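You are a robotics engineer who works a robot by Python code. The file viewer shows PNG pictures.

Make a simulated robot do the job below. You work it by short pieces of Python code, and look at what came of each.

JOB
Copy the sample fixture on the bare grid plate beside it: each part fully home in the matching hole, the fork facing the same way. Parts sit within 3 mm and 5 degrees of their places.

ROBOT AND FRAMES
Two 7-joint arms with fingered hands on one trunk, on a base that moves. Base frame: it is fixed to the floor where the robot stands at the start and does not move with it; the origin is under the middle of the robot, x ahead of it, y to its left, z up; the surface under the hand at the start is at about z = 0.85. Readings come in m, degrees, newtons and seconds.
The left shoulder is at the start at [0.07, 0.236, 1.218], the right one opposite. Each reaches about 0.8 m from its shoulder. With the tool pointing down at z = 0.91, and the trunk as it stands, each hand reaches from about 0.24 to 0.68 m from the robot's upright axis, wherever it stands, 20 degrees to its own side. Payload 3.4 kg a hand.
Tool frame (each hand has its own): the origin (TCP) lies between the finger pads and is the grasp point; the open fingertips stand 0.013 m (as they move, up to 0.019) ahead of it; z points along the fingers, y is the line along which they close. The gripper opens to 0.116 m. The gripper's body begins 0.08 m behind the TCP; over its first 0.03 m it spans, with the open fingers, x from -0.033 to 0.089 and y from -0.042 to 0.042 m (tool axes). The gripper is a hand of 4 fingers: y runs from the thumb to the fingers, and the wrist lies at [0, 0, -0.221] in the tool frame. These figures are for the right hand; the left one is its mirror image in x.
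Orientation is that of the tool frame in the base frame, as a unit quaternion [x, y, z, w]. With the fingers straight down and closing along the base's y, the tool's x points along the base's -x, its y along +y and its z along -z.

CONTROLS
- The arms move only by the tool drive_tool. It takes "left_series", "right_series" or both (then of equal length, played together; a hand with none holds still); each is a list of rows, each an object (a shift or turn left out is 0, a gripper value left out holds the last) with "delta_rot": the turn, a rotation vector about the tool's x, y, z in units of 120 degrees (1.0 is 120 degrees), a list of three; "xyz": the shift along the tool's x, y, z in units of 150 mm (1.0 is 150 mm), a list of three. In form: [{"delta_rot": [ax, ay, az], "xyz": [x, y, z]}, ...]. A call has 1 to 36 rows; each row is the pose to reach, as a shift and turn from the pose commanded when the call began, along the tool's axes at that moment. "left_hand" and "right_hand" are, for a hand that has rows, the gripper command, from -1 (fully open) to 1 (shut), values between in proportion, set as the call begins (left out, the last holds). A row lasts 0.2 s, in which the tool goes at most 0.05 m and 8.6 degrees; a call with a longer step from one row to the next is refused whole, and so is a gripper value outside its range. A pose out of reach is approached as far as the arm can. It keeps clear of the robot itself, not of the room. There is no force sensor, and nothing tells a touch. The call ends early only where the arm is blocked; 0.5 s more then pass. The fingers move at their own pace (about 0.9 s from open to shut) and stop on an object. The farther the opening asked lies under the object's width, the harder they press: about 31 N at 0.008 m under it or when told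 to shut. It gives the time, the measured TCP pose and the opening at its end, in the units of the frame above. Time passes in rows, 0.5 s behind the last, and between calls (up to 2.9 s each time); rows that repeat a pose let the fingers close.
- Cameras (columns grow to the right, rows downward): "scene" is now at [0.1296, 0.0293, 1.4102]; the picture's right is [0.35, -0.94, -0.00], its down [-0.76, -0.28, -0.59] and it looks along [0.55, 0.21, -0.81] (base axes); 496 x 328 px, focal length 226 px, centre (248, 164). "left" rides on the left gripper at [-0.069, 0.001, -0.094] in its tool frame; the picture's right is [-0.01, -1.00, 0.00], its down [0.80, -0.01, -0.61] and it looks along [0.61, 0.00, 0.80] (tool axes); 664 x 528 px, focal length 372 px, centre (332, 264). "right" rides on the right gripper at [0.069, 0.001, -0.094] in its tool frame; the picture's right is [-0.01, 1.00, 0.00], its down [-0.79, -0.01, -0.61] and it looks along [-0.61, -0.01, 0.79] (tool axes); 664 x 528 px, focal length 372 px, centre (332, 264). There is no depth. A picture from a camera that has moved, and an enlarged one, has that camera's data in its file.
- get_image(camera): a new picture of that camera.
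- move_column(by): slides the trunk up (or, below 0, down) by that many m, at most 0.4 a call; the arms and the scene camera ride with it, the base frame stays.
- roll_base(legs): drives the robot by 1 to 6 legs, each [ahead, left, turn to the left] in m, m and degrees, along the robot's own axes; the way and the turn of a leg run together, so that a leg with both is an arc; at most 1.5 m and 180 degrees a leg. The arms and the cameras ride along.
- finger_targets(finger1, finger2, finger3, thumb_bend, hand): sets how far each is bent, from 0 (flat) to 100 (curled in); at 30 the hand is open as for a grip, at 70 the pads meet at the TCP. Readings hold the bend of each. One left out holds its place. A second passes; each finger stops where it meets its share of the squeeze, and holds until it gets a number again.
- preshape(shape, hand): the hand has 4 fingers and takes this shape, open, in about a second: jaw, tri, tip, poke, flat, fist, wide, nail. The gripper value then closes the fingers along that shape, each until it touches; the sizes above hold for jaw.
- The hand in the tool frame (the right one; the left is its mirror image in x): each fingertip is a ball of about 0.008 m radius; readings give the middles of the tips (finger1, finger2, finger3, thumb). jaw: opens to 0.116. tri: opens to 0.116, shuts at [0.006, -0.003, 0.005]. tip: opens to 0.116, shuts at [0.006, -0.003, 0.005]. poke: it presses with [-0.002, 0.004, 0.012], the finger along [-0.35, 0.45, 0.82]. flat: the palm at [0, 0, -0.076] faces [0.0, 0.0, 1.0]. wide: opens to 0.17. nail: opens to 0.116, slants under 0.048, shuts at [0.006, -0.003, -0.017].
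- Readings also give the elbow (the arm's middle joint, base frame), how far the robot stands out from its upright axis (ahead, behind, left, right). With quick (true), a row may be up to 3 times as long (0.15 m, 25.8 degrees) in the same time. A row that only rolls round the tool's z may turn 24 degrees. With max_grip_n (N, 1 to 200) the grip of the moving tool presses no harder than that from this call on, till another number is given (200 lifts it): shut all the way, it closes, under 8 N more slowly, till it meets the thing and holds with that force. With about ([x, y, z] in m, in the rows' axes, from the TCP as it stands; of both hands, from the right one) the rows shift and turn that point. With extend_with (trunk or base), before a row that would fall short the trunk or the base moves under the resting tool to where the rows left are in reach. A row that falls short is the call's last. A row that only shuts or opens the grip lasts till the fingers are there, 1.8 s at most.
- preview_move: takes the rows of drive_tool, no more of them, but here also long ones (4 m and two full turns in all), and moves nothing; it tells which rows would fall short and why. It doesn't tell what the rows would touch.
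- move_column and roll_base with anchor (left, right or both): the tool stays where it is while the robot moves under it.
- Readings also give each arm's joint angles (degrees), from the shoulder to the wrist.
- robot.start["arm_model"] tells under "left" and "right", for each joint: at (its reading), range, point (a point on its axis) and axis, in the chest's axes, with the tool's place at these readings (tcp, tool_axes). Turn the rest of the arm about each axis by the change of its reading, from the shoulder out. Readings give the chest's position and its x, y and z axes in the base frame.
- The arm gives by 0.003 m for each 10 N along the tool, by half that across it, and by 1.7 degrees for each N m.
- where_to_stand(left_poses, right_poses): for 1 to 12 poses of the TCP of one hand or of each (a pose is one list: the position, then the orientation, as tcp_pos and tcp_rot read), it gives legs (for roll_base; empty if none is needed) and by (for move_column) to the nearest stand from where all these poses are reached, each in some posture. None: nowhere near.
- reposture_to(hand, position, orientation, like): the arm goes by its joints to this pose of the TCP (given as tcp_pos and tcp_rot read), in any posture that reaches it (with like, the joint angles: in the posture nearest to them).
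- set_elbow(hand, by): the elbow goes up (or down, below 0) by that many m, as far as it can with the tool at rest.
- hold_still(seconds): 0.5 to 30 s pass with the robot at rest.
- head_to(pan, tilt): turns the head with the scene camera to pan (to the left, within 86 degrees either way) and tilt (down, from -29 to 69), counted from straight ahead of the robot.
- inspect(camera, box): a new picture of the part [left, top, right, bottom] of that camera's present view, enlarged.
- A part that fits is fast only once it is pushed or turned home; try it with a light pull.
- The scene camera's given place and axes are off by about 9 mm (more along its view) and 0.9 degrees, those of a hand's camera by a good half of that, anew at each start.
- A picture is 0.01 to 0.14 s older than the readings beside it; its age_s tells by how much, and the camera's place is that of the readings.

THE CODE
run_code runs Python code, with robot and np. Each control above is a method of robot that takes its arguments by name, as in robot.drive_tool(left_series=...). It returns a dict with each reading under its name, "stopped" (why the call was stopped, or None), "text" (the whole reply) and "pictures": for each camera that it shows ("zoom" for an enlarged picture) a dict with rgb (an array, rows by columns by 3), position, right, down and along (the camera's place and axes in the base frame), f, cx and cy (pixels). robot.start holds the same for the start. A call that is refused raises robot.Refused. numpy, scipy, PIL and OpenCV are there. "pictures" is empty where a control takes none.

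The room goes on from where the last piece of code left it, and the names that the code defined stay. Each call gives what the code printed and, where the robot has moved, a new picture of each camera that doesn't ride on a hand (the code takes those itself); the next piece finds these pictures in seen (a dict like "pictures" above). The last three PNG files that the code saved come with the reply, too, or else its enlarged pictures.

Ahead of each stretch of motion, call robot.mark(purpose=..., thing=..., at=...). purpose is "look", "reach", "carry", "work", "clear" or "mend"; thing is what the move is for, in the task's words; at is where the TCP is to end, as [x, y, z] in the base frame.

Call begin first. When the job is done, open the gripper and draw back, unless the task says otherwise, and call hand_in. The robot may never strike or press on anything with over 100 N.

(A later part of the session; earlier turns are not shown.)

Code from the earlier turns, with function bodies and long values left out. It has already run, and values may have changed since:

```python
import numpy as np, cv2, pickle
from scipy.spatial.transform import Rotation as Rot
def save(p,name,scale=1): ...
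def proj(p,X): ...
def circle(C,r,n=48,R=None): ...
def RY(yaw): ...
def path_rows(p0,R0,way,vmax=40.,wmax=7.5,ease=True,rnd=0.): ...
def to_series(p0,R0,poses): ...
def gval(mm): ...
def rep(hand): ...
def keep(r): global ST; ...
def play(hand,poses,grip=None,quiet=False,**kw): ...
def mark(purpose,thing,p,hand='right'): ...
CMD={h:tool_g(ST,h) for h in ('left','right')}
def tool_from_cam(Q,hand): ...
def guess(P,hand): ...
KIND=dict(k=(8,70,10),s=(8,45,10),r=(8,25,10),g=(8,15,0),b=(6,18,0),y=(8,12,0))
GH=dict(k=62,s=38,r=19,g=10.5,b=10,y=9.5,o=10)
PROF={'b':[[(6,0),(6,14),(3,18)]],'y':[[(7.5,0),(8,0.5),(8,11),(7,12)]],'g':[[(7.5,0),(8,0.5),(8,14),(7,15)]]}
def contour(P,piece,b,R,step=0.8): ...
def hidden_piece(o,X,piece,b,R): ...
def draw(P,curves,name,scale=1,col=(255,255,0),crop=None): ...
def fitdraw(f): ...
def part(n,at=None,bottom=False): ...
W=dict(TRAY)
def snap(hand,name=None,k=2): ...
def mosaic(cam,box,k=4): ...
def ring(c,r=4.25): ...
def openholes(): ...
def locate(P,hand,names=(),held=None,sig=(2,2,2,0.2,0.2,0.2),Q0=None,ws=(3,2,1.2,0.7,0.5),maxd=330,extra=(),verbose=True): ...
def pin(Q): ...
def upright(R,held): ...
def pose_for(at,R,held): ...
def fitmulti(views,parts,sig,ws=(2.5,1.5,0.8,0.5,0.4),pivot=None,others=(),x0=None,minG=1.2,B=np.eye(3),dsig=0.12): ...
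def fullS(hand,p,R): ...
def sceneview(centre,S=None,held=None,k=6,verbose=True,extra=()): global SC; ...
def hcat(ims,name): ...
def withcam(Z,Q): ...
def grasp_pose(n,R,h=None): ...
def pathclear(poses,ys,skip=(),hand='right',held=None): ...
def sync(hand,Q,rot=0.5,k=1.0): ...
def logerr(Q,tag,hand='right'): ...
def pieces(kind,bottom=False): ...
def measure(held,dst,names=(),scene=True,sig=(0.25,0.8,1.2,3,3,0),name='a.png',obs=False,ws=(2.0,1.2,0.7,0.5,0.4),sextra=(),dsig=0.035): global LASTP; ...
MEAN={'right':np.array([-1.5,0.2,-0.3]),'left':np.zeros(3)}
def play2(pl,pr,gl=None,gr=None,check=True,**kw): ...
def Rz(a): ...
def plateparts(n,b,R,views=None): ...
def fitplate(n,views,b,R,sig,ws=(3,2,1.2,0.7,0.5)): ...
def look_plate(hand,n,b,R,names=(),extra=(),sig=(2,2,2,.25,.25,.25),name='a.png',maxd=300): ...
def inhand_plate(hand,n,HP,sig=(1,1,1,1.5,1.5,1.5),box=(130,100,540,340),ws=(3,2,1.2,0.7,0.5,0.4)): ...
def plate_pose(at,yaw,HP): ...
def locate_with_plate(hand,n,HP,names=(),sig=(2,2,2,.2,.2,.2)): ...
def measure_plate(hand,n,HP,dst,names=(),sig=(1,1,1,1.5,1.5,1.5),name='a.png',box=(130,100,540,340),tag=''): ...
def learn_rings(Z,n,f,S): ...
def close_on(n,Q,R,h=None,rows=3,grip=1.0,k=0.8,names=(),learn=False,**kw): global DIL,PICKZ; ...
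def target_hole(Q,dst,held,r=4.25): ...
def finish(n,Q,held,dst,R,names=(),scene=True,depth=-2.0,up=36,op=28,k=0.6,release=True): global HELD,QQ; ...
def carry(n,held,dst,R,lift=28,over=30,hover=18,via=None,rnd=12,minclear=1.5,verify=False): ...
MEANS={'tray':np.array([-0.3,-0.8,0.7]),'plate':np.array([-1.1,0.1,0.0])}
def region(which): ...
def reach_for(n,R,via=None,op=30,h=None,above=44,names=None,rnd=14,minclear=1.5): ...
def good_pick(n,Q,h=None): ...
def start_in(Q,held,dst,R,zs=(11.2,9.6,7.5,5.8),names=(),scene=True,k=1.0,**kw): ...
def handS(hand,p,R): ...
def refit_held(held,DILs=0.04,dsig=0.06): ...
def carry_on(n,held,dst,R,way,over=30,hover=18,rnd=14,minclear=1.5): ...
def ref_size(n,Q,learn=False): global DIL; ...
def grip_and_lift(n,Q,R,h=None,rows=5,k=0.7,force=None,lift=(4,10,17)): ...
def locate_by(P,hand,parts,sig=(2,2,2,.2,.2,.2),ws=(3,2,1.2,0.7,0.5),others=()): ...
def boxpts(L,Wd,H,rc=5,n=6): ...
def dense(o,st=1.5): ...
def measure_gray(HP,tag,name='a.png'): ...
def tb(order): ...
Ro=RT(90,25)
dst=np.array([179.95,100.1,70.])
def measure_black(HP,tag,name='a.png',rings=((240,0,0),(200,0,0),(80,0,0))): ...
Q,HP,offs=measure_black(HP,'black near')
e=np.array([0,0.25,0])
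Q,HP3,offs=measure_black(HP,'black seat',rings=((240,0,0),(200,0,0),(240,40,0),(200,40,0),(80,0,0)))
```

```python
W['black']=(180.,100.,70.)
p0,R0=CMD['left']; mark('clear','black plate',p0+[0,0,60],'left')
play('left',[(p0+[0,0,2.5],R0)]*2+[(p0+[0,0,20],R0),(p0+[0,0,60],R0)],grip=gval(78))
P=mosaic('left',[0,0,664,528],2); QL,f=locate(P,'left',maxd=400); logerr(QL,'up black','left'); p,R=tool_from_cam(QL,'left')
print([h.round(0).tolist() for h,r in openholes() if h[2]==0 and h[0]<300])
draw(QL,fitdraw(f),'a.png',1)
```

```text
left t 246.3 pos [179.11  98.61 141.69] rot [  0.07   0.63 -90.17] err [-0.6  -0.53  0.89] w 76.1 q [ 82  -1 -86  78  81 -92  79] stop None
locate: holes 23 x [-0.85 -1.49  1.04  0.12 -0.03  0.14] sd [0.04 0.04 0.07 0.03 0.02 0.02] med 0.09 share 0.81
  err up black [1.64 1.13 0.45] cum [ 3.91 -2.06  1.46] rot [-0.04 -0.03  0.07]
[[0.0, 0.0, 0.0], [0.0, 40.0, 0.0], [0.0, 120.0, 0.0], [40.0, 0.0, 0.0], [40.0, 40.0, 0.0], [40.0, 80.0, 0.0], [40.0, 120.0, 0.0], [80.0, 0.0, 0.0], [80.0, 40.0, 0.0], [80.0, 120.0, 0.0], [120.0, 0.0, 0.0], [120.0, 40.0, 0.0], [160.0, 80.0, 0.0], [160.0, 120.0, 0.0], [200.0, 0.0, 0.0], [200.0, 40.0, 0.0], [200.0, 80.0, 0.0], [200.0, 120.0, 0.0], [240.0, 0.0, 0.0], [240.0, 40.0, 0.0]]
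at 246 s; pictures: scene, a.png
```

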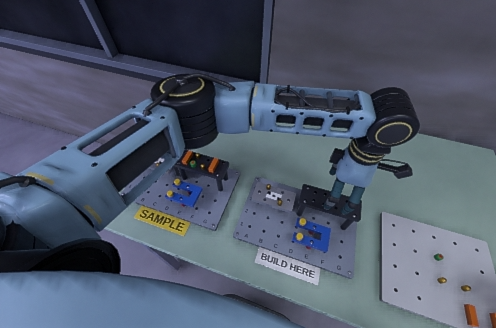

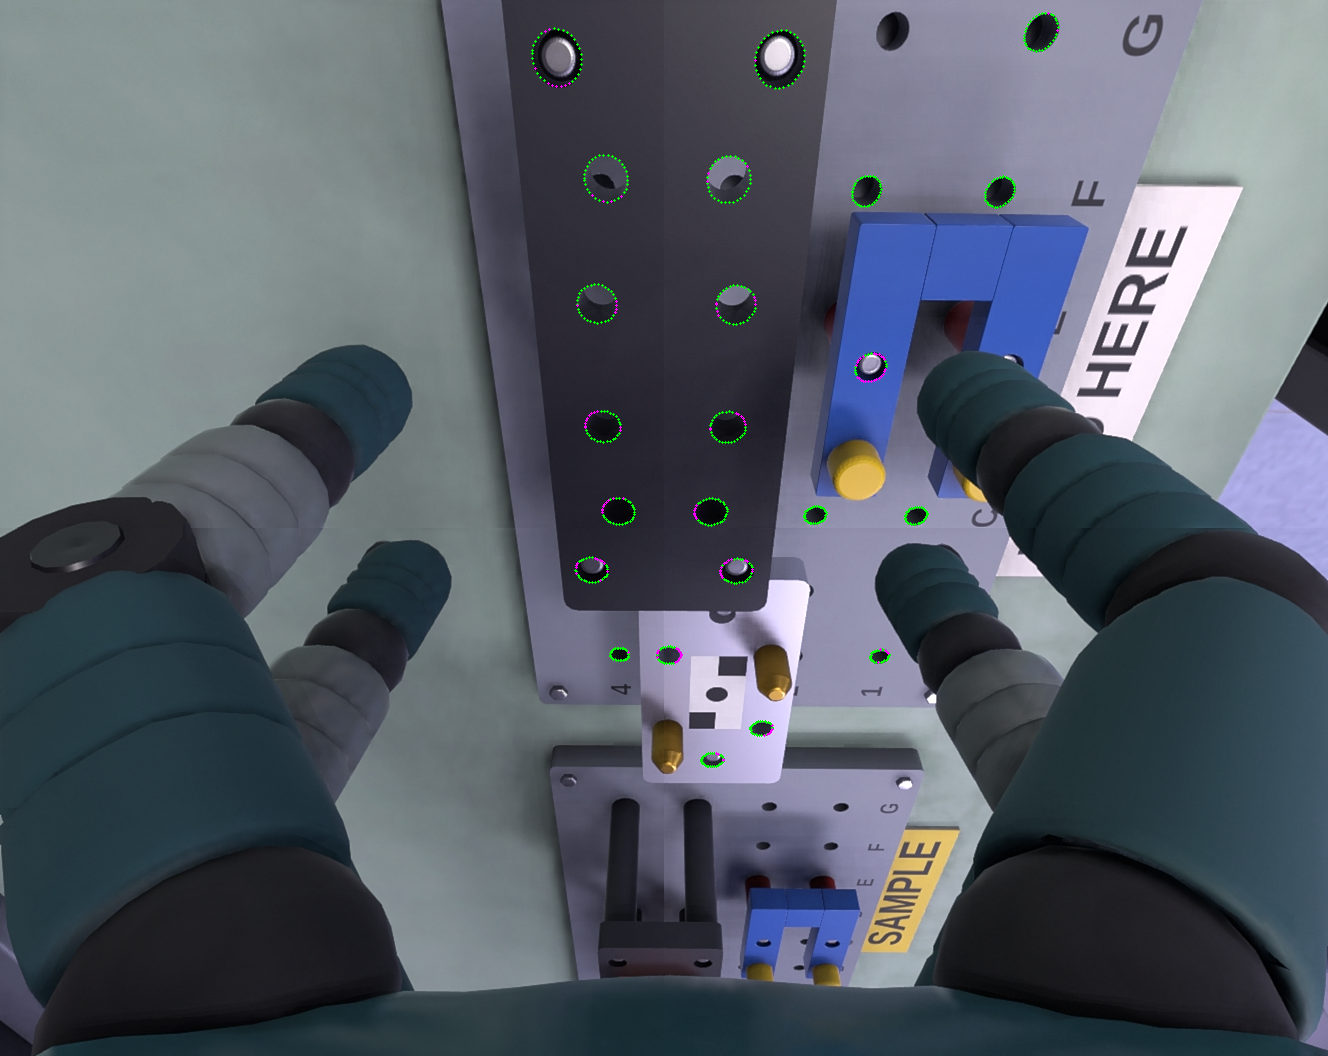

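```python
P=mosaic('left',[166,0,581,400],4)
GR=[(240,0,0),(240,40,0),(200,0,0),(200,40,0),(80,0,0),(80,40,0),(40,120,0),(40,0,0)]
QL,f=locate_by(P,'left',[ring(c) for c in GR],sig=(2,2,2,.3,.3,.3)); pl,Rl=tool_from_cam(QL,'left'); SL=handS('left',pl,Rl)
cur=fitdraw(f)
def scene_grid(centre,S):
    "scene zoom located by bare grid holes only"
    oh=openholes
    globals()['openholes']=lambda:[(h,r) for h,r in oh() if h[2]==0]
    try: return sceneview(np.array(centre,float),S)
    finally: globals()['openholes']=oh
N1,f1=scene_grid((170,60,40),fullS('left',pl,Rl)); N2,f2=scene_grid((60,70,40),fullS('left',pl,Rl))
BLACKB,BLACKR,g=fitplate('black',[(QL,SL)],np.array([180,100,70.]),np.eye(3),(1,1,1,1,1,1),ws=(1.2,0.7,0.5,0.4)); print('black',BLACKB.round(2),g['x'].round(2),g['sd'].round(2),round(g['share'],2)); cur+=fitdraw(g)
hs=[(40,0),(-40,0),(20,18),(-20,-18)]
g=fitmulti([(QL,SL),(N2,None)],[ring((40+x,80+y,57),4.4 if y==0 else 4.25) for x,y in hs if (x,y)!=(40,0)],(1,1,1,1.5,1,1),ws=(1.2,0.7,0.5,0.4),pivot=np.array([40,80,51.]),dsig=0.08); print('gray',g['x'].round(2),g['sd'].round(2),[round(v['share'],2) for v in g['V']]); cur+=fitdraw(g['V'][0])
for n in ('b1','b2','y2'):
    N=N2 if n[0]=='b' else N1
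    g=fitmulti([(QL,SL),(N,None)],[([PROF[n[0]][0]],np.array(W[n],float),np.eye(3))],(1,1,2,2,2,0),ws=(2,1.2,0.7,0.5)); print(n,g['x'].round(2),g['sd'].round(2),[round(v['share'],2) for v in g['V']]); cur+=fitdraw(g['V'][0])
draw(QL,cur,'a.png',0.9)
```

```text
locate_by: x [-0.4  -1.1   0.79 -0.    0.06  0.07] sd [0.42 0.66 0.42 0.16 0.09 0.04] share 0.86 n 238
scene: holes 5 x [-3.64  0.82  0.06 -0.   -0.02  0.08] med 0.08 share 1.0
scene: holes 7 x [-3.76  0.58  0.15  0.01 -0.03  0.06] med 0.05 share 1.0
black [179.69  99.76  70.07] [-0.31 -0.24  0.07  0.02  0.02  0.21] [0.05 0.03 0.12 0.2  0.1  0.03] 0.95
gray [ 0.03  0.06  0.02 -0.06  0.01  0.35] [0.08 0.05 0.09 0.25 0.14 0.1 ] [1.0, 0.92]
b1 [0.26 0.43 0.16 0.22 0.01 0.  ] [0.12 0.08 0.11 0.54 0.8  0.  ] [1.0, 0.68]
b2 [-0.29  0.08  0.13  0.23 -0.48  0.  ] [0.13 0.09 0.1  0.56 0.83 0.  ] [0.98, 0.91]
y2 [-0.04  0.53 -0.51  0.37  0.5   0.  ] [0.13 0.12 0.14 0.97 1.14 0.  ] [0.99, 0.72]
at 246 s; pictures: a.png
```

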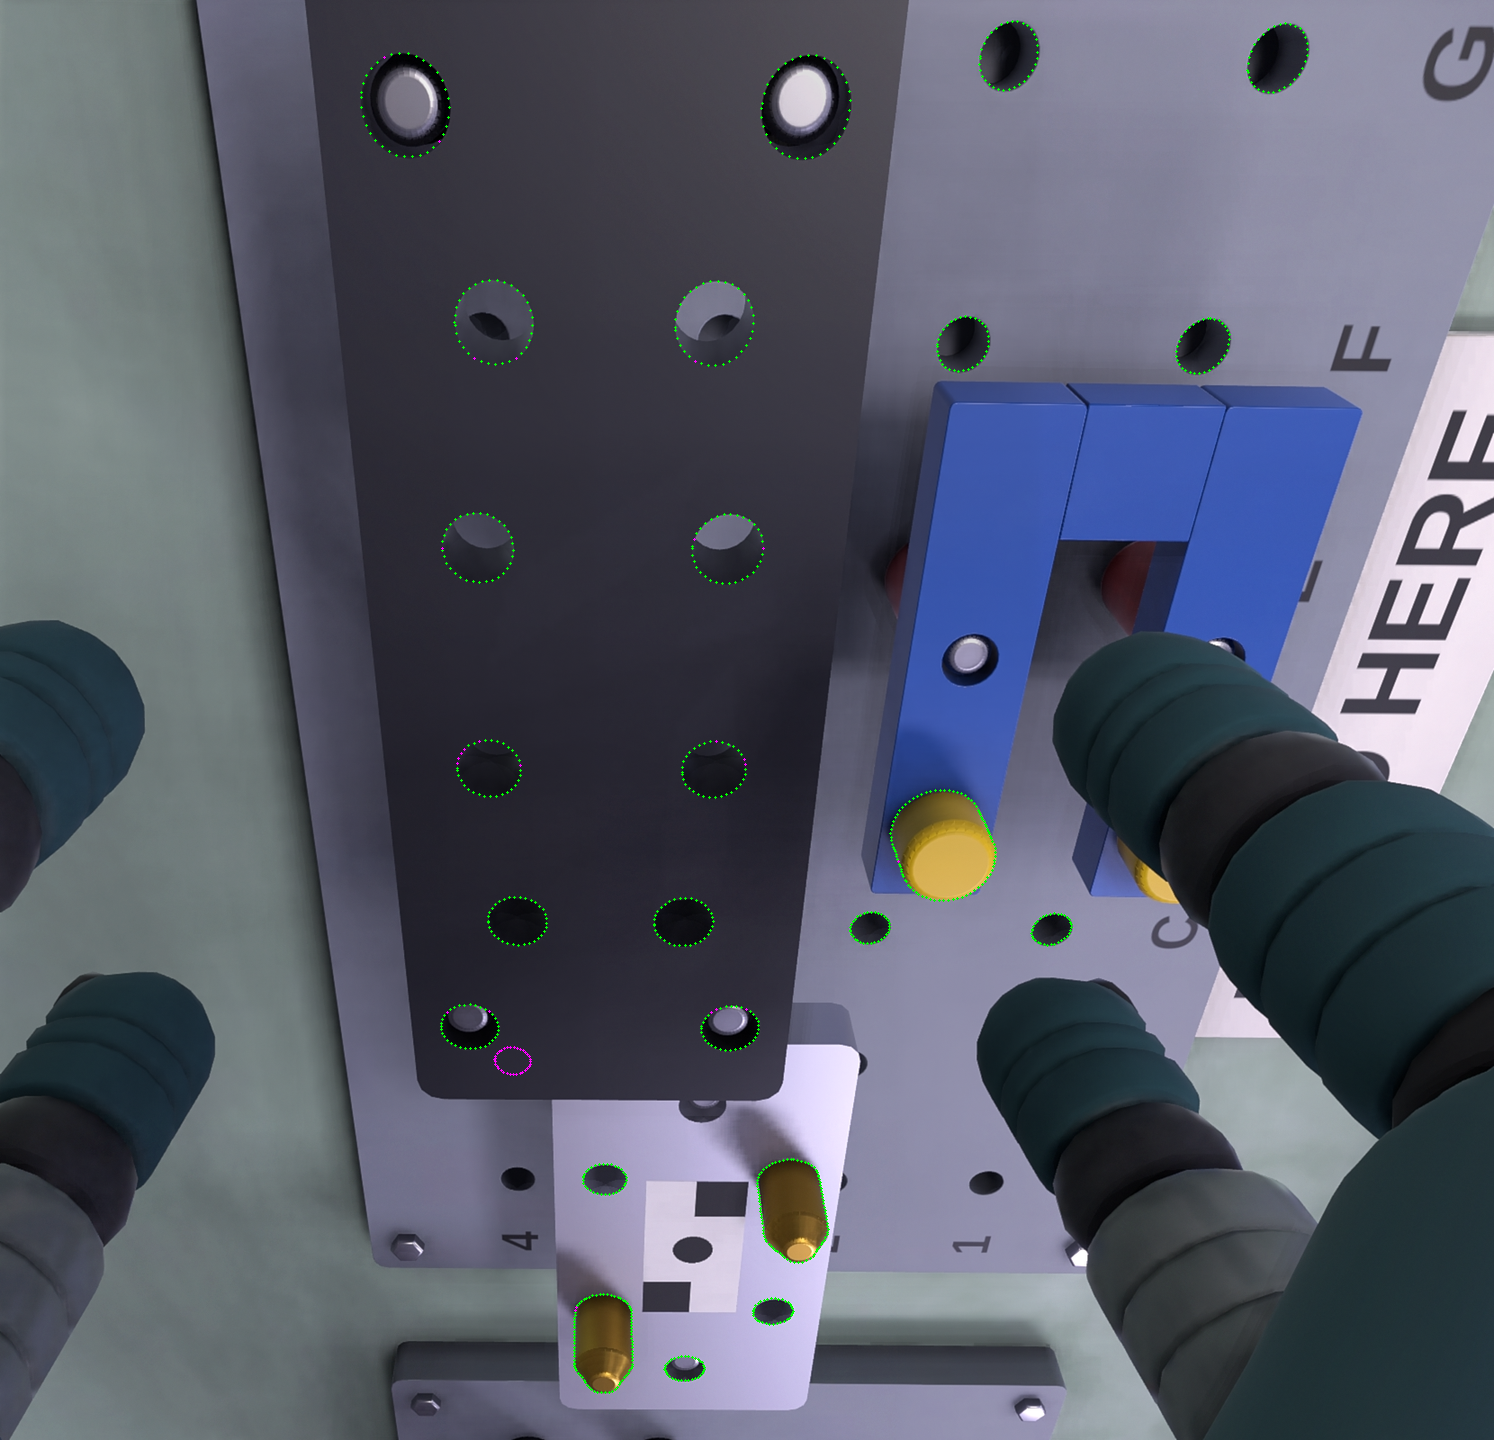

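```python
_openholes=openholes
def openholes():
    return [((BLACKB+BLACKR@(h-[180,100,70])) if abs(h[2]-82)<1e-6 else h,r) for h,r in _openholes()]
from scipy.spatial import ConvexHull
class Poly(list):
    def __init__(s,V,solid=True):
        s.V=np.array(V,float); list.__init__(s,[0,0] if solid else [0]); s.eq=ConvexHull(s.V).equations if solid else None
_contour=contour; _hidden_piece=hidden_piece
def contour(P,piece,b,R,step=0.8):
    if not isinstance(piece,Poly): return _contour(P,piece,b,R,step)
    V=piece.V; uv=proj(P,V@R.T+b); h=ConvexHull(uv).vertices; X=[]; N=[]; c=uv[h].mean(0); carry_=0.0
    for i,j in zip(h,np.roll(h,-1)):
        d=uv[j]-uv[i]; L=np.linalg.norm(V[j]-V[i])
        if np.linalg.norm(d)<1e-6: continue
        n=np.array([d[1],-d[0]])/np.linalg.norm(d); n*=np.sign(n@(uv[i]-c))
        s=carry_
        while s<L: X.append(V[i]+(V[j]-V[i])*s/L); N.append(n); s+=step
        carry_=s-L
    return np.array(X),np.array(N)
def hidden_piece(o,X,piece,b,R):
    if not isinstance(piece,Poly): return _hidden_piece(o,X,piece,b,R)
    if piece.eq is None: return np.zeros(len(X),bool)
    o_=(o-b)@R; X_=(X-b)@R; A,c=piece.eq[:,:3],piece.eq[:,3]+0.12
    f0=A@o_+c; f1=X_@A.T+c; den=f0[None]-f1
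    with np.errstate(divide='ignore',invalid='ignore'): t=f0[None]/den
    tin=np.where(den>0,t,0).max(1); tout=np.where(den<0,t,1).min(1)
    return np.maximum(tin,0)<np.minimum(tout,1)
def opieces(a=6.5,L=20,H=14,ch=0.4,bottom=False,top=True):
    V=[]
    for sx in(-1,1):
        for sy in(-1,1):
            for z,zi in((0,ch),(H,H-ch)): V+=[[sx*(a-ch),sy*(L-ch),z],[sx*a,sy*(L-ch),zi],[sx*(a-ch),sy*L,zi]]
    o=[Poly(V)]
    if top: o.append(Poly([[sx*(a-ch/2),sy*(L-ch/2),H-ch/2] for sx in(-1,1) for sy in(-1,1)],False))
    if bottom:
        for y in(-12,12): o.append(Poly(np.concatenate([circle([0,y,z],r,36) for r,z in((2.95,-10),(3.9,-9),(3.9,0))])))
    return o
P=snap('right'); Qg=guess(P,'right')
Q,f=locate(P,'right',['b4','b3'],maxd=400); logerr(Q,'wait o2')
cur=fitdraw(f)
for n in('o1','o2'):
    for pc in opieces(): X,_=contour(Q,pc,np.array(W[n],float),np.eye(3)); cur.append((X+W[n],(0,255,255)))
draw(Q,cur,'a.png',1)
```

```text
locate: holes 5 x [-0.66  1.53  0.95  0.04 -0.02 -0.08] sd [0.11 0.16 0.19 0.08 0.05 0.05] med 0.06 share 0.91
  err wait o2 [-0.72  1.97 -5.34] cum [-1.02  1.17 -4.64] rot [ 0.26  0.31 -0.05]
at 246 s; pictures: a.png
```

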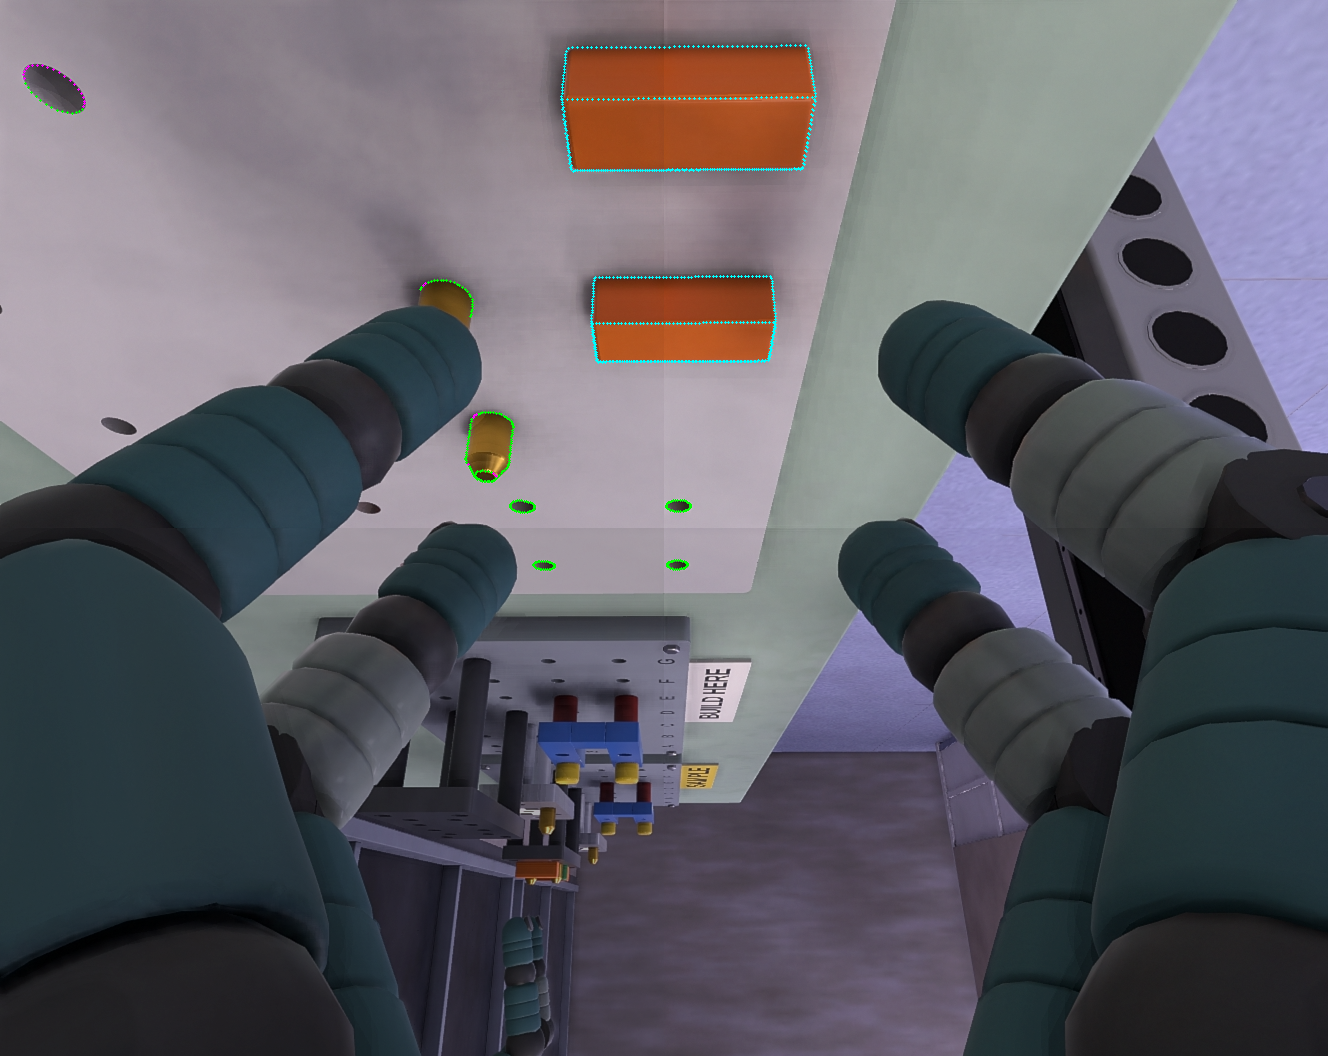

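```python
rep('right'); print(ST['right_elbow'], ST['chest position'], [j['range'] for j in robot.start['arm_model']['right']['joints']] if 'joints' in robot.start['arm_model']['right'] else robot.start['arm_model']['right'].keys())
p,R_=tool_from_cam(Q,'right'); S=handS('right',p,R_)
Z=withcam(mosaic('right',[260,0,430,200],4),Q)
res=[]
for a in(6.25,6.5,6.75,7):
  for H in(13.5,14,14.5,15):
    fs_=[fitmulti([(Z,S)],[(opieces(a,20,H),np.array(W[n],float),np.eye(3))],(0.3,0.3,0.05,0.2,0.2,0.5),ws=(1.0,0.7,0.5,0.4),dsig=0.05,minG=0.6) for n in('o1','o2')]
    res.append((a,H,[round(f['share'],2) for f in fs_],[round(f['med'],3) for f in fs_],fs_[1]['x'].round(2),fs_[1]['dil'].round(2)))
for r in res: print(r)
g=grasp_pose('o2',Ro)
print(robot.preview_move(right_series=to_series(*CMD['right'],[(g[0]+[0,0,z],Ro) for z in(40,20,7,0)]))['text'])
save(Z,'a.png',1.3)
```

```text
right t 246.3 pos [553.83 -30.47  73.39] rot [20.09 19.69 88.44] err [-1.07  2.03 -4.17] w 53.9 q [ 58 104 -86 100 -60  66 -17] stop None
[0.1942, -0.2493, 1.2818] [0.0542, 0.2368, 1.2603] dict_keys(['at', 'range', 'point', 'axis', 'slides', 'tcp', 'tool_axes'])
(6.25, 13.5, [0.97, 0.97], [0.076, 0.075], array([-0.11, -0.1 , -0.  ,  0.03, -0.09,  0.13]), array([0.08]))
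(6.25, 14, [0.91, 0.96], [0.04, 0.041], array([ 0.1 , -0.09, -0.01,  0.02,  0.04,  0.02]), array([-0.01]))
(6.25, 14.5, [0.89, 0.89], [0.051, 0.053], array([ 0.28, -0.08, -0.02,  0.01,  0.28,  0.05]), array([-0.1]))
(6.25, 15, [0.83, 0.87], [0.042, 0.047], array([ 0.63, -0.05, -0.04,  0.04,  0.26,  0.05]), array([-0.12]))
(6.5, 13.5, [0.95, 0.96], [0.03, 0.027], array([-0.08, -0.1 , -0.  ,  0.01, -0.09,  0.06]), array([-0.05]))
(6.5, 14, [0.85, 0.96], [0.076, 0.058], array([ 0.12, -0.09, -0.01,  0.02,  0.14,  0.2 ]), array([-0.13]))
(6.5, 14.5, [0.96, 0.96], [0.055, 0.062], array([ 0.45, -0.07, -0.03,  0.04,  0.16,  0.17]), array([-0.16]))
(6.5, 15, [0.95, 0.99], [0.079, 0.077], array([ 0.76, -0.04, -0.04,  0.05,  0.23,  0.16]), array([-0.2]))
(6.75, 13.5, [0.84, 0.73], [0.072, 0.076], array([ 0.03, -0.09, -0.01,  0.01, -0.03,  0.2 ]), array([-0.13]))
(6.75, 14, [0.88, 0.91], [0.05, 0.074], array([ 0.28, -0.08, -0.02,  0.02,  0.1 ,  0.09]), array([-0.19]))
(6.75, 14.5, [1.0, 0.96], [0.088, 0.096], array([ 0.36, -0.07, -0.02,  0.07,  0.07,  0.47]), array([-0.23]))
(6.75, 15, [0.98, 0.84], [0.098, 0.046], array([ 1.1 , -0.05, -0.04,  0.03,  0.11,  0.13]), array([-0.15]))
(7, 13.5, [0.94, 0.89], [0.045, 0.101], array([ 0.12, -0.04, -0.01,  0.01,  0.01,  0.07]), array([-0.21]))
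(7, 14, [0.85, 0.69], [0.068, 0.124], array([-0.41, -0.08, -0.  ,  0.11,  0.01,  0.79]), array([-0.03]))
(7, 14.5, [0.68, 0.99], [0.106, 0.073], array([ 0.92, -0.07, -0.03,  0.01, -0.07, -0.08]), array([-0.19]))
(7, 15, [0.64, 0.84], [0.136, 0.064], array([-0.34, -0.08, -0.02, -0.  ,  0.2 ,  0.01]), array([-0.15]))
every row is in reach
right fingertips at the last pose, as now bent (base frame): [[0.415, -0.176, 0.87], [0.407, -0.142, 0.885], [0.476, -0.127, 0.886], [0.483, -0.159, 0.87]]
at 246 s; pictures: scene, a.png
```

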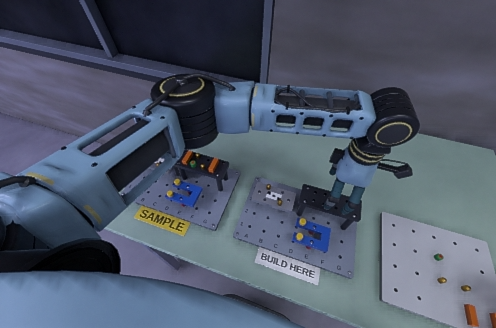

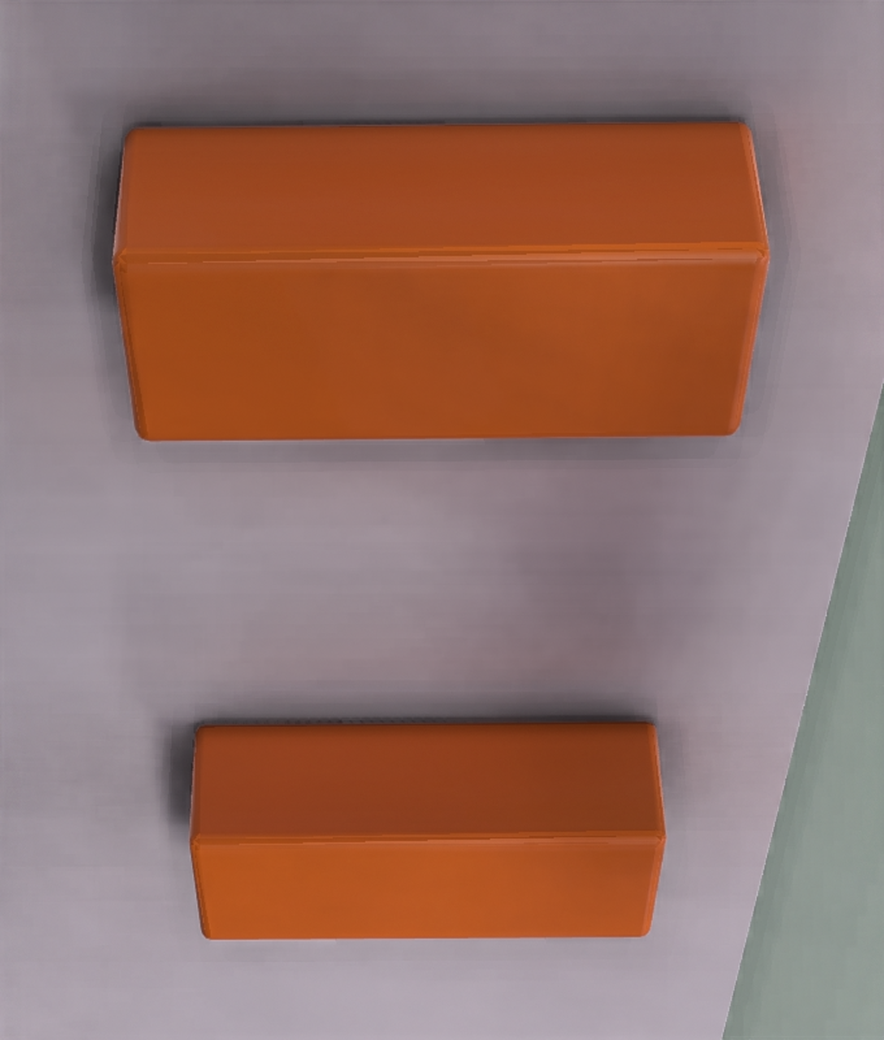

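```python
for ch in(0.4,0.6,0.8,1.0):
    fs_=[fitmulti([(Z,S)],[(opieces(6.5,20,14,ch,top=False),np.array(W[n],float),np.eye(3))],(0.3,0.3,0.05,0.2,0.2,0.5),ws=(1.0,0.7,0.5,0.4),dsig=0.1,minG=0.6) for n in('o1','o2')]
    print(ch,[(round(f['share'],2),round(f['med'],3),f['dil'].round(2),f['x'].round(2).tolist()) for f in fs_])
sync('right',Q,rot=0.8,k=0.9)
g=grasp_pose('o2',Ro)
pl_=path_rows(*CMD['left'],[(np.array([100,150,165.]),RY(-90)),(np.array([-140,240,165.]),RY(-90))],rnd=30)
pr_=path_rows(*CMD['right'],[(g[0]+[0,0,2.5],Ro)],vmax=10)
print(len(pl_),len(pr_),pathclear(pl_,[(47,47)],hand='left'),pathclear(pr_,[(35,35)]))
mark('reach','orange block',g[0])
if play2(pl_,pr_):
    P=mosaic('right',[0,0,664,400],2); Q,f=locate(P,'right',['b4'],maxd=300,extra=[(opieces(6.5,20,14,0.7,top=False),np.array(W['o2'],float),np.eye(3))]); logerr(Q,'pick o2')
    print('pinch off',(pin(Q)-np.array(W['o2'])).round(2)); draw(Q,fitdraw(f),'a.png')
```

```text
0.4 [(0.79, 0.052, array([-0.11]), [0.22, -0.02, -0.01, -0.02, 0.01, -0.25]), (1.0, 0.047, array([-0.19]), [0.1, -0.09, -0.0, 0.0, 0.07, 0.05])]
0.6 [(0.99, 0.019, array([-0.09]), [0.06, -0.03, -0.01, 0.02, 0.0, 0.05]), (1.0, 0.022, array([-0.1]), [0.09, -0.1, -0.0, 0.0, 0.02, 0.07])]
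0.8 [(0.98, 0.042, array([0.01]), [0.06, -0.04, -0.01, 0.02, 0.0, 0.04]), (1.0, 0.02, array([-0.01]), [0.09, -0.1, -0.01, 0.01, -0.02, 0.04])]
1.0 [(0.91, 0.075, array([0.13]), [0.06, -0.09, -0.01, 0.02, 0.0, 0.04]), (0.98, 0.046, array([0.09]), [0.08, -0.12, -0.01, 0.02, -0.04, 0.04])]
10 6 (np.float64(48.9), 'black', 1) (np.float64(6.9), 'o2', 6)
left t 248.9 pos [-142.21  241.31  164.99] rot [ -0.28  -0.22 -90.26] err [-2.21  1.31 -0.01] w 76.1 q [ 84  38 -81  73  84 -93  35] stop None
right t 248.9 pos [554.07 -32.58  24.49] rot [20.09 19.69 88.44] err [-0.82 -0.08 -0.57] w 53.9 q [ 55  99 -91  96 -58  60 -22] stop None
locate: holes 3 x [-0.    0.99  0.19  0.08 -0.05 -0.09] sd [0.09 0.03 0.08 0.06 0.03 0.03] med 0.04 share 0.97
  err pick o2 [-1.12  0.05 -0.36] cum [-2.06  1.03 -4.47] rot [ 0.14  0.29 -0.02]
pinch off [-1.12  0.05 12.14]
at 249 s; pictures: scene, a.png
```

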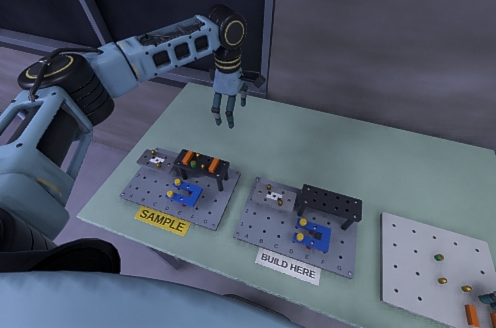

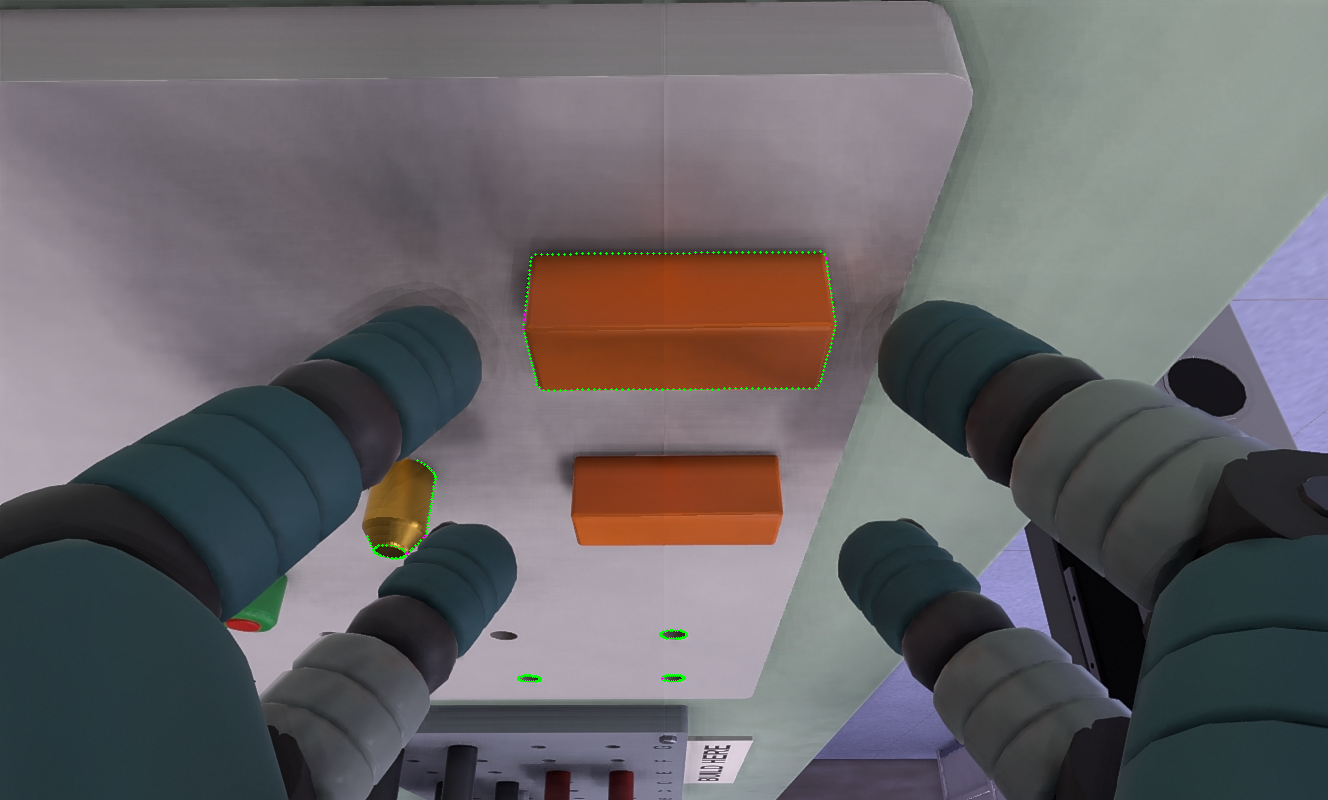

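```python
KIND['o']=(20,14,0); GH['o']=9
OP=opieces(6.5,20,14,0.8,top=True); OPB=opieces(6.5,20,14,0.8,bottom=True,top=True)
_pieces=pieces
def pieces(kind,bottom=False): return (OPB if bottom else OP) if kind=='o' else _pieces(kind,bottom)
_upright=upright
def upright(R,held): return BLACKR@held[2].T if isinstance(held[0][0],Poly) else _upright(R,held)
_measure=measure
def measure(held,dst,sig=(0.25,0.8,1.2,3,3,0),**kw):
    if isinstance(held[0][0],Poly): sig=tuple(sig[:5])+(1.5,)
    Q,h=_measure(held,dst,sig=sig,**kw)
    if isinstance(held[0][0],Poly):
        p,R=tool_from_cam(Q,'right'); b=p+R@h[1]; Rp=R@h[2]
        print('  block rot',np.degrees(Rot.from_matrix(Rp@BLACKR.T).as_rotvec()).round(2),'peg tips off',[(b+Rp@[0,y,-10]-(np.array(dst)+BLACKR@[0,y,0])).round(2).tolist() for y in(-12,12)])
    return Q,h
p,R_=tool_from_cam(Q,'right'); S=handS('right',p,R_); Z=withcam(mosaic('right',[230,50,440,250],3),Q)
f=fitmulti([(Z,S)],[part('o2')],(0.3,0.3,0.1,0.2,0.2,0.3),ws=(0.8,0.5,0.4),dsig=0.2,minG=0.6); DIL=float(f['dil'][0]); print(f['x'].round(2),DIL,f['share'])
hcat([draw(Z,fitdraw(f),None)],'b.png')
HELD=grip_and_lift('o2',Q,Ro,k=0.9,force=20)
if HELD: print(np.degrees(Rot.from_matrix(Ro@HELD[2]).as_rotvec()).round(2))
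```

```text
[-0.07 -0.02 -0.    0.03  0.04  0.1 ] 0.029628427689263197 0.9690721649484536
tips [[19.2, 27.8, 4.4], [18.1, -27.3, 4.9]] gap 39.1
gap 33.9
refit share 0.96 axis [-23.8   1.1] pinch in part [-0.39  0.96  9.11] dil [0.06]
[ 1.09  0.47 -0.76]
at 253 s; pictures: scene, b.png, c.png
```

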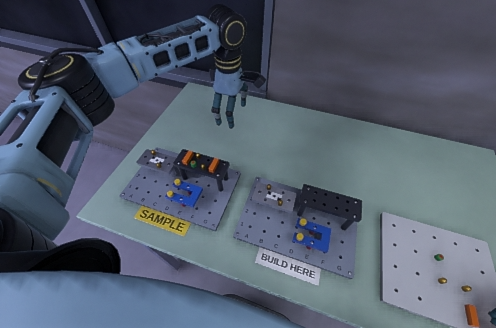

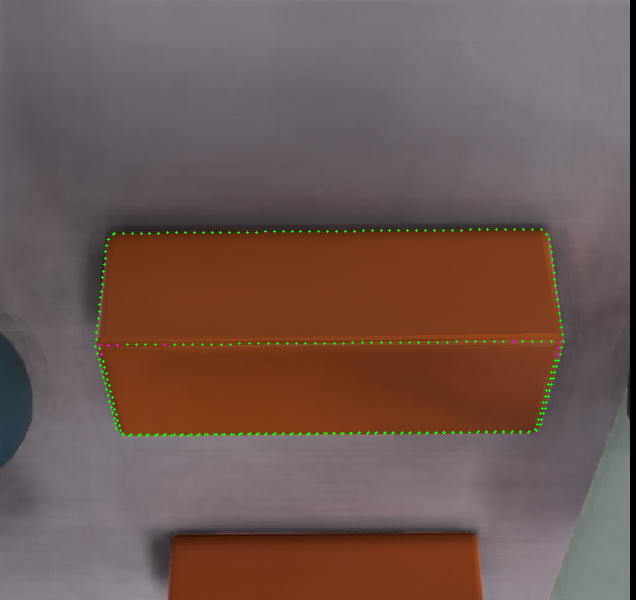

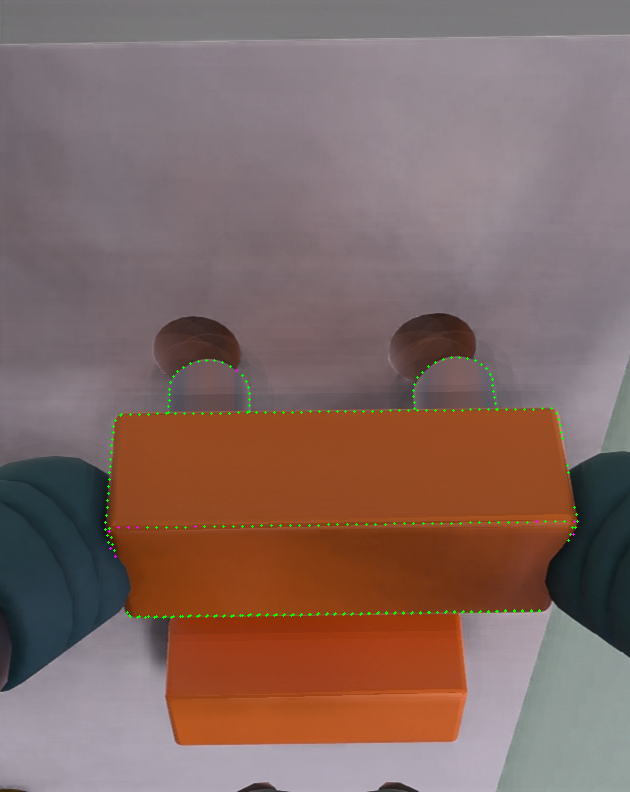

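```python
region('plate')
dst=BLACKB+BLACKR@[40,0,12]; print(dst)
way=[pose_for((545,-22,62),Ro,HELD),pose_for((380,45,108),Ro,HELD),pose_for((250,95,120),Ro,HELD)]
if carry_on('o2',HELD,dst,Ro,way,over=33,hover=20,rnd=20):
    Q,HELD=measure(HELD,dst,sig=(0.5,0.8,1,2,2,0)); logerr(Q,'hover o2')
```

```text
[219.6929  99.906   82.0548]
rows 13 clear (np.float64(10.1), 'black/held', 13)
right t 256.7 pos [204.03  99.86 119.29] rot [18.13 20.45 89.25] err [-0.07 -0.98 -4.32] w 23.8 q [ 67  54 -77 111 -88  71  52] stop None
locate: holes 11 x [-0.81  1.43 -0.45 -0.05 -0.07  0.02] sd [0.07 0.04 0.09 0.04 0.05 0.04] med 0.04 share 0.97
scene: holes 10 x [-1.92  0.03  0.21 -0.07 -0.06  0.05] med 0.12 share 0.76
held: x [-0.17 -0.17  0.04  0.08 -0.45 -0.22] sd [0.13 0.06 0.11 0.29 0.28 0.34] dil [ 0.07 -0.03] share [0.97, 0.7] pinch in part [-0.56  0.78  9.07]
base [-0.22 -0.51 15.7 ] tip [-0.33 -0.55  5.7 ] lean deg [0.61 0.24]
  block rot [-0.27  0.59 -0.13] peg tips off [[-0.35, -0.55, 5.75], [-0.3, -0.55, 5.64]]
  err hover o2 [-0.29 -0.65 -4.34] cum [-1.39 -0.55 -4.34] rot [-0.18  0.14  0.09]
at 257 s; pictures: scene, a.png
```

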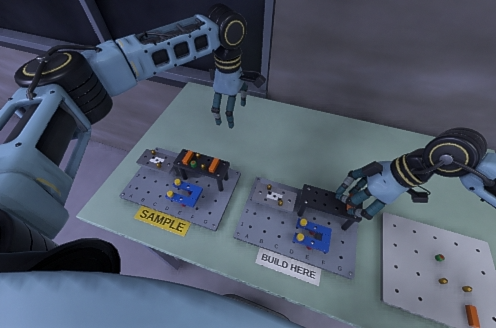

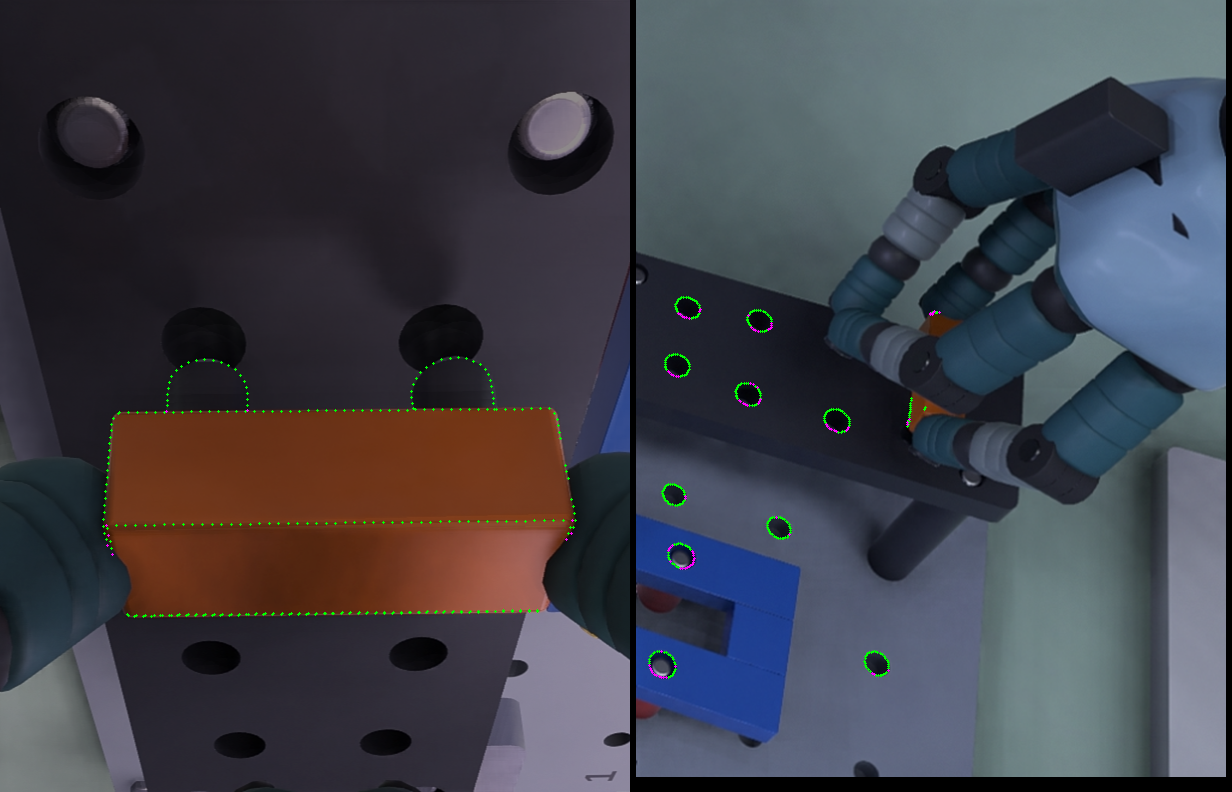

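```python
MEANS['plate']=np.array([-1.2,-0.4,-4.3]); MEANS['tray']=np.array([-0.8,-0.3,-4.0]); MEAN['right']=MEANS['plate']
ok=finish('o2',Q,HELD,dst,Ro,depth=-2.2,k=0.7,op=54,up=40); print(ok)
```

```text
locate: holes 8 x [ 0.76  0.5  -0.97  0.05 -0.12  0.04] sd [0.09 0.05 0.11 0.05 0.06 0.05] med 0.04 share 0.93
scene: holes 10 x [-1.92  0.01  0.22 -0.08 -0.06  0.05] med 0.11 share 0.75
held: x [ 0.02 -0.01 -0.02  0.16 -0.09  0.19] sd [0.11 0.06 0.1  0.26 0.26 0.31] dil [ 0.08 -0.02] share [0.97, 0.68] pinch in part [-0.53  0.78  9.09]
base [ 0.16 -0.17 11.74] tip [ 0.14 -0.22  1.74] lean deg [0.12 0.29]
  block rot [-0.31  0.1   0.56] peg tips off [[0.26, -0.22, 1.81], [0.02, -0.22, 1.68]]
  err near [ 0.19 -0.13 -0.04] cum [-1.15 -0.63 -4.38] rot [-0.15  0.02  0.37]
locate: holes 8 x [-0.09  0.9  -0.7   0.07 -0.12  0.04] sd [0.09 0.05 0.11 0.05 0.06 0.05] med 0.05 share 0.94
scene: holes 10 x [-1.88 -0.01  0.34 -0.08 -0.04  0.04] med 0.11 share 0.75
held: x [ 0.06  0.05 -0.02 -0.05 -1.23 -0.17] sd [0.11 0.06 0.1  0.37 0.36 0.4 ] dil [ 0.08 -0.02] share [0.86, 0.63] pinch in part [-0.47  0.83  9.1 ]
base [0.25 0.3  5.76] tip [ 0.02  0.34 -4.24] lean deg [ 1.31 -0.23]
  block rot [ 0.21  1.29 -0.14] peg tips off [[-0.0, 0.34, -4.28], [0.05, 0.34, -4.19]]
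  err in [ 0.52  0.31 -0.02] cum [-0.66 -0.3  -4.39] rot [0.18 0.05 0.03]
IN True
locate: holes 9 x [-0.25  0.36  1.2   0.   -0.09 -0.03] sd [0.09 0.05 0.09 0.05 0.06 0.05] med 0.05 share 0.94
scene: holes 10 x [-1.44  0.33 -0.17 -0.06 -0.02  0.02] med 0.11 share 0.76
held: x [ 0.23 -0.21  0.25  0.28  0.32  0.74] sd [0.1  0.06 0.09 0.32 0.38 0.32] dil [ 0.05 -0.03] share [0.81, 0.71] pinch in part [-0.24  0.63  8.85]
base [0.07 0.24 0.07] tip [-0.07  0.26 -9.93] lean deg [ 0.78 -0.13]
  block rot [0.11 0.76 0.67] peg tips off [[0.07, 0.27, -9.96], [-0.21, 0.26, -9.91]]
  err seat [0.78 0.26 2.03] cum [-0.39 -0.35 -2.33] rot [ 0.35 -0.14  0.1 ]
SEATED True
right t 262.1 pos [204.1  100.15 139.89] rot [18.04 19.56 89.4 ] err [ 0.57 -0.25 -1.35] w 53.8 q [ 69  54 -75 113 -88  73  54] stop None
locate: holes 11 x [ 0.81  0.43  0.45  0.07 -0.08 -0.01] sd [0.11 0.08 0.14 0.05 0.05 0.04] med 0.04 share 0.93
scene: holes 10 x [-1.85  0.02  0.1  -0.06 -0.05  0.05] med 0.11 share 0.75
placed o2 x [ 0.14 -0.11  0.25  1.25  0.27  0.  ] sd [0.08 0.05 0.12 0.19 0.31 0.  ] share [0.92, 0.52]
  err up [ 0.67 -0.2  -0.54] cum [-0.51 -0.81 -4.91] rot [ 0.13 -0.05  0.04]
True
at 262 s; pictures: scene, a.png, b.png
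```

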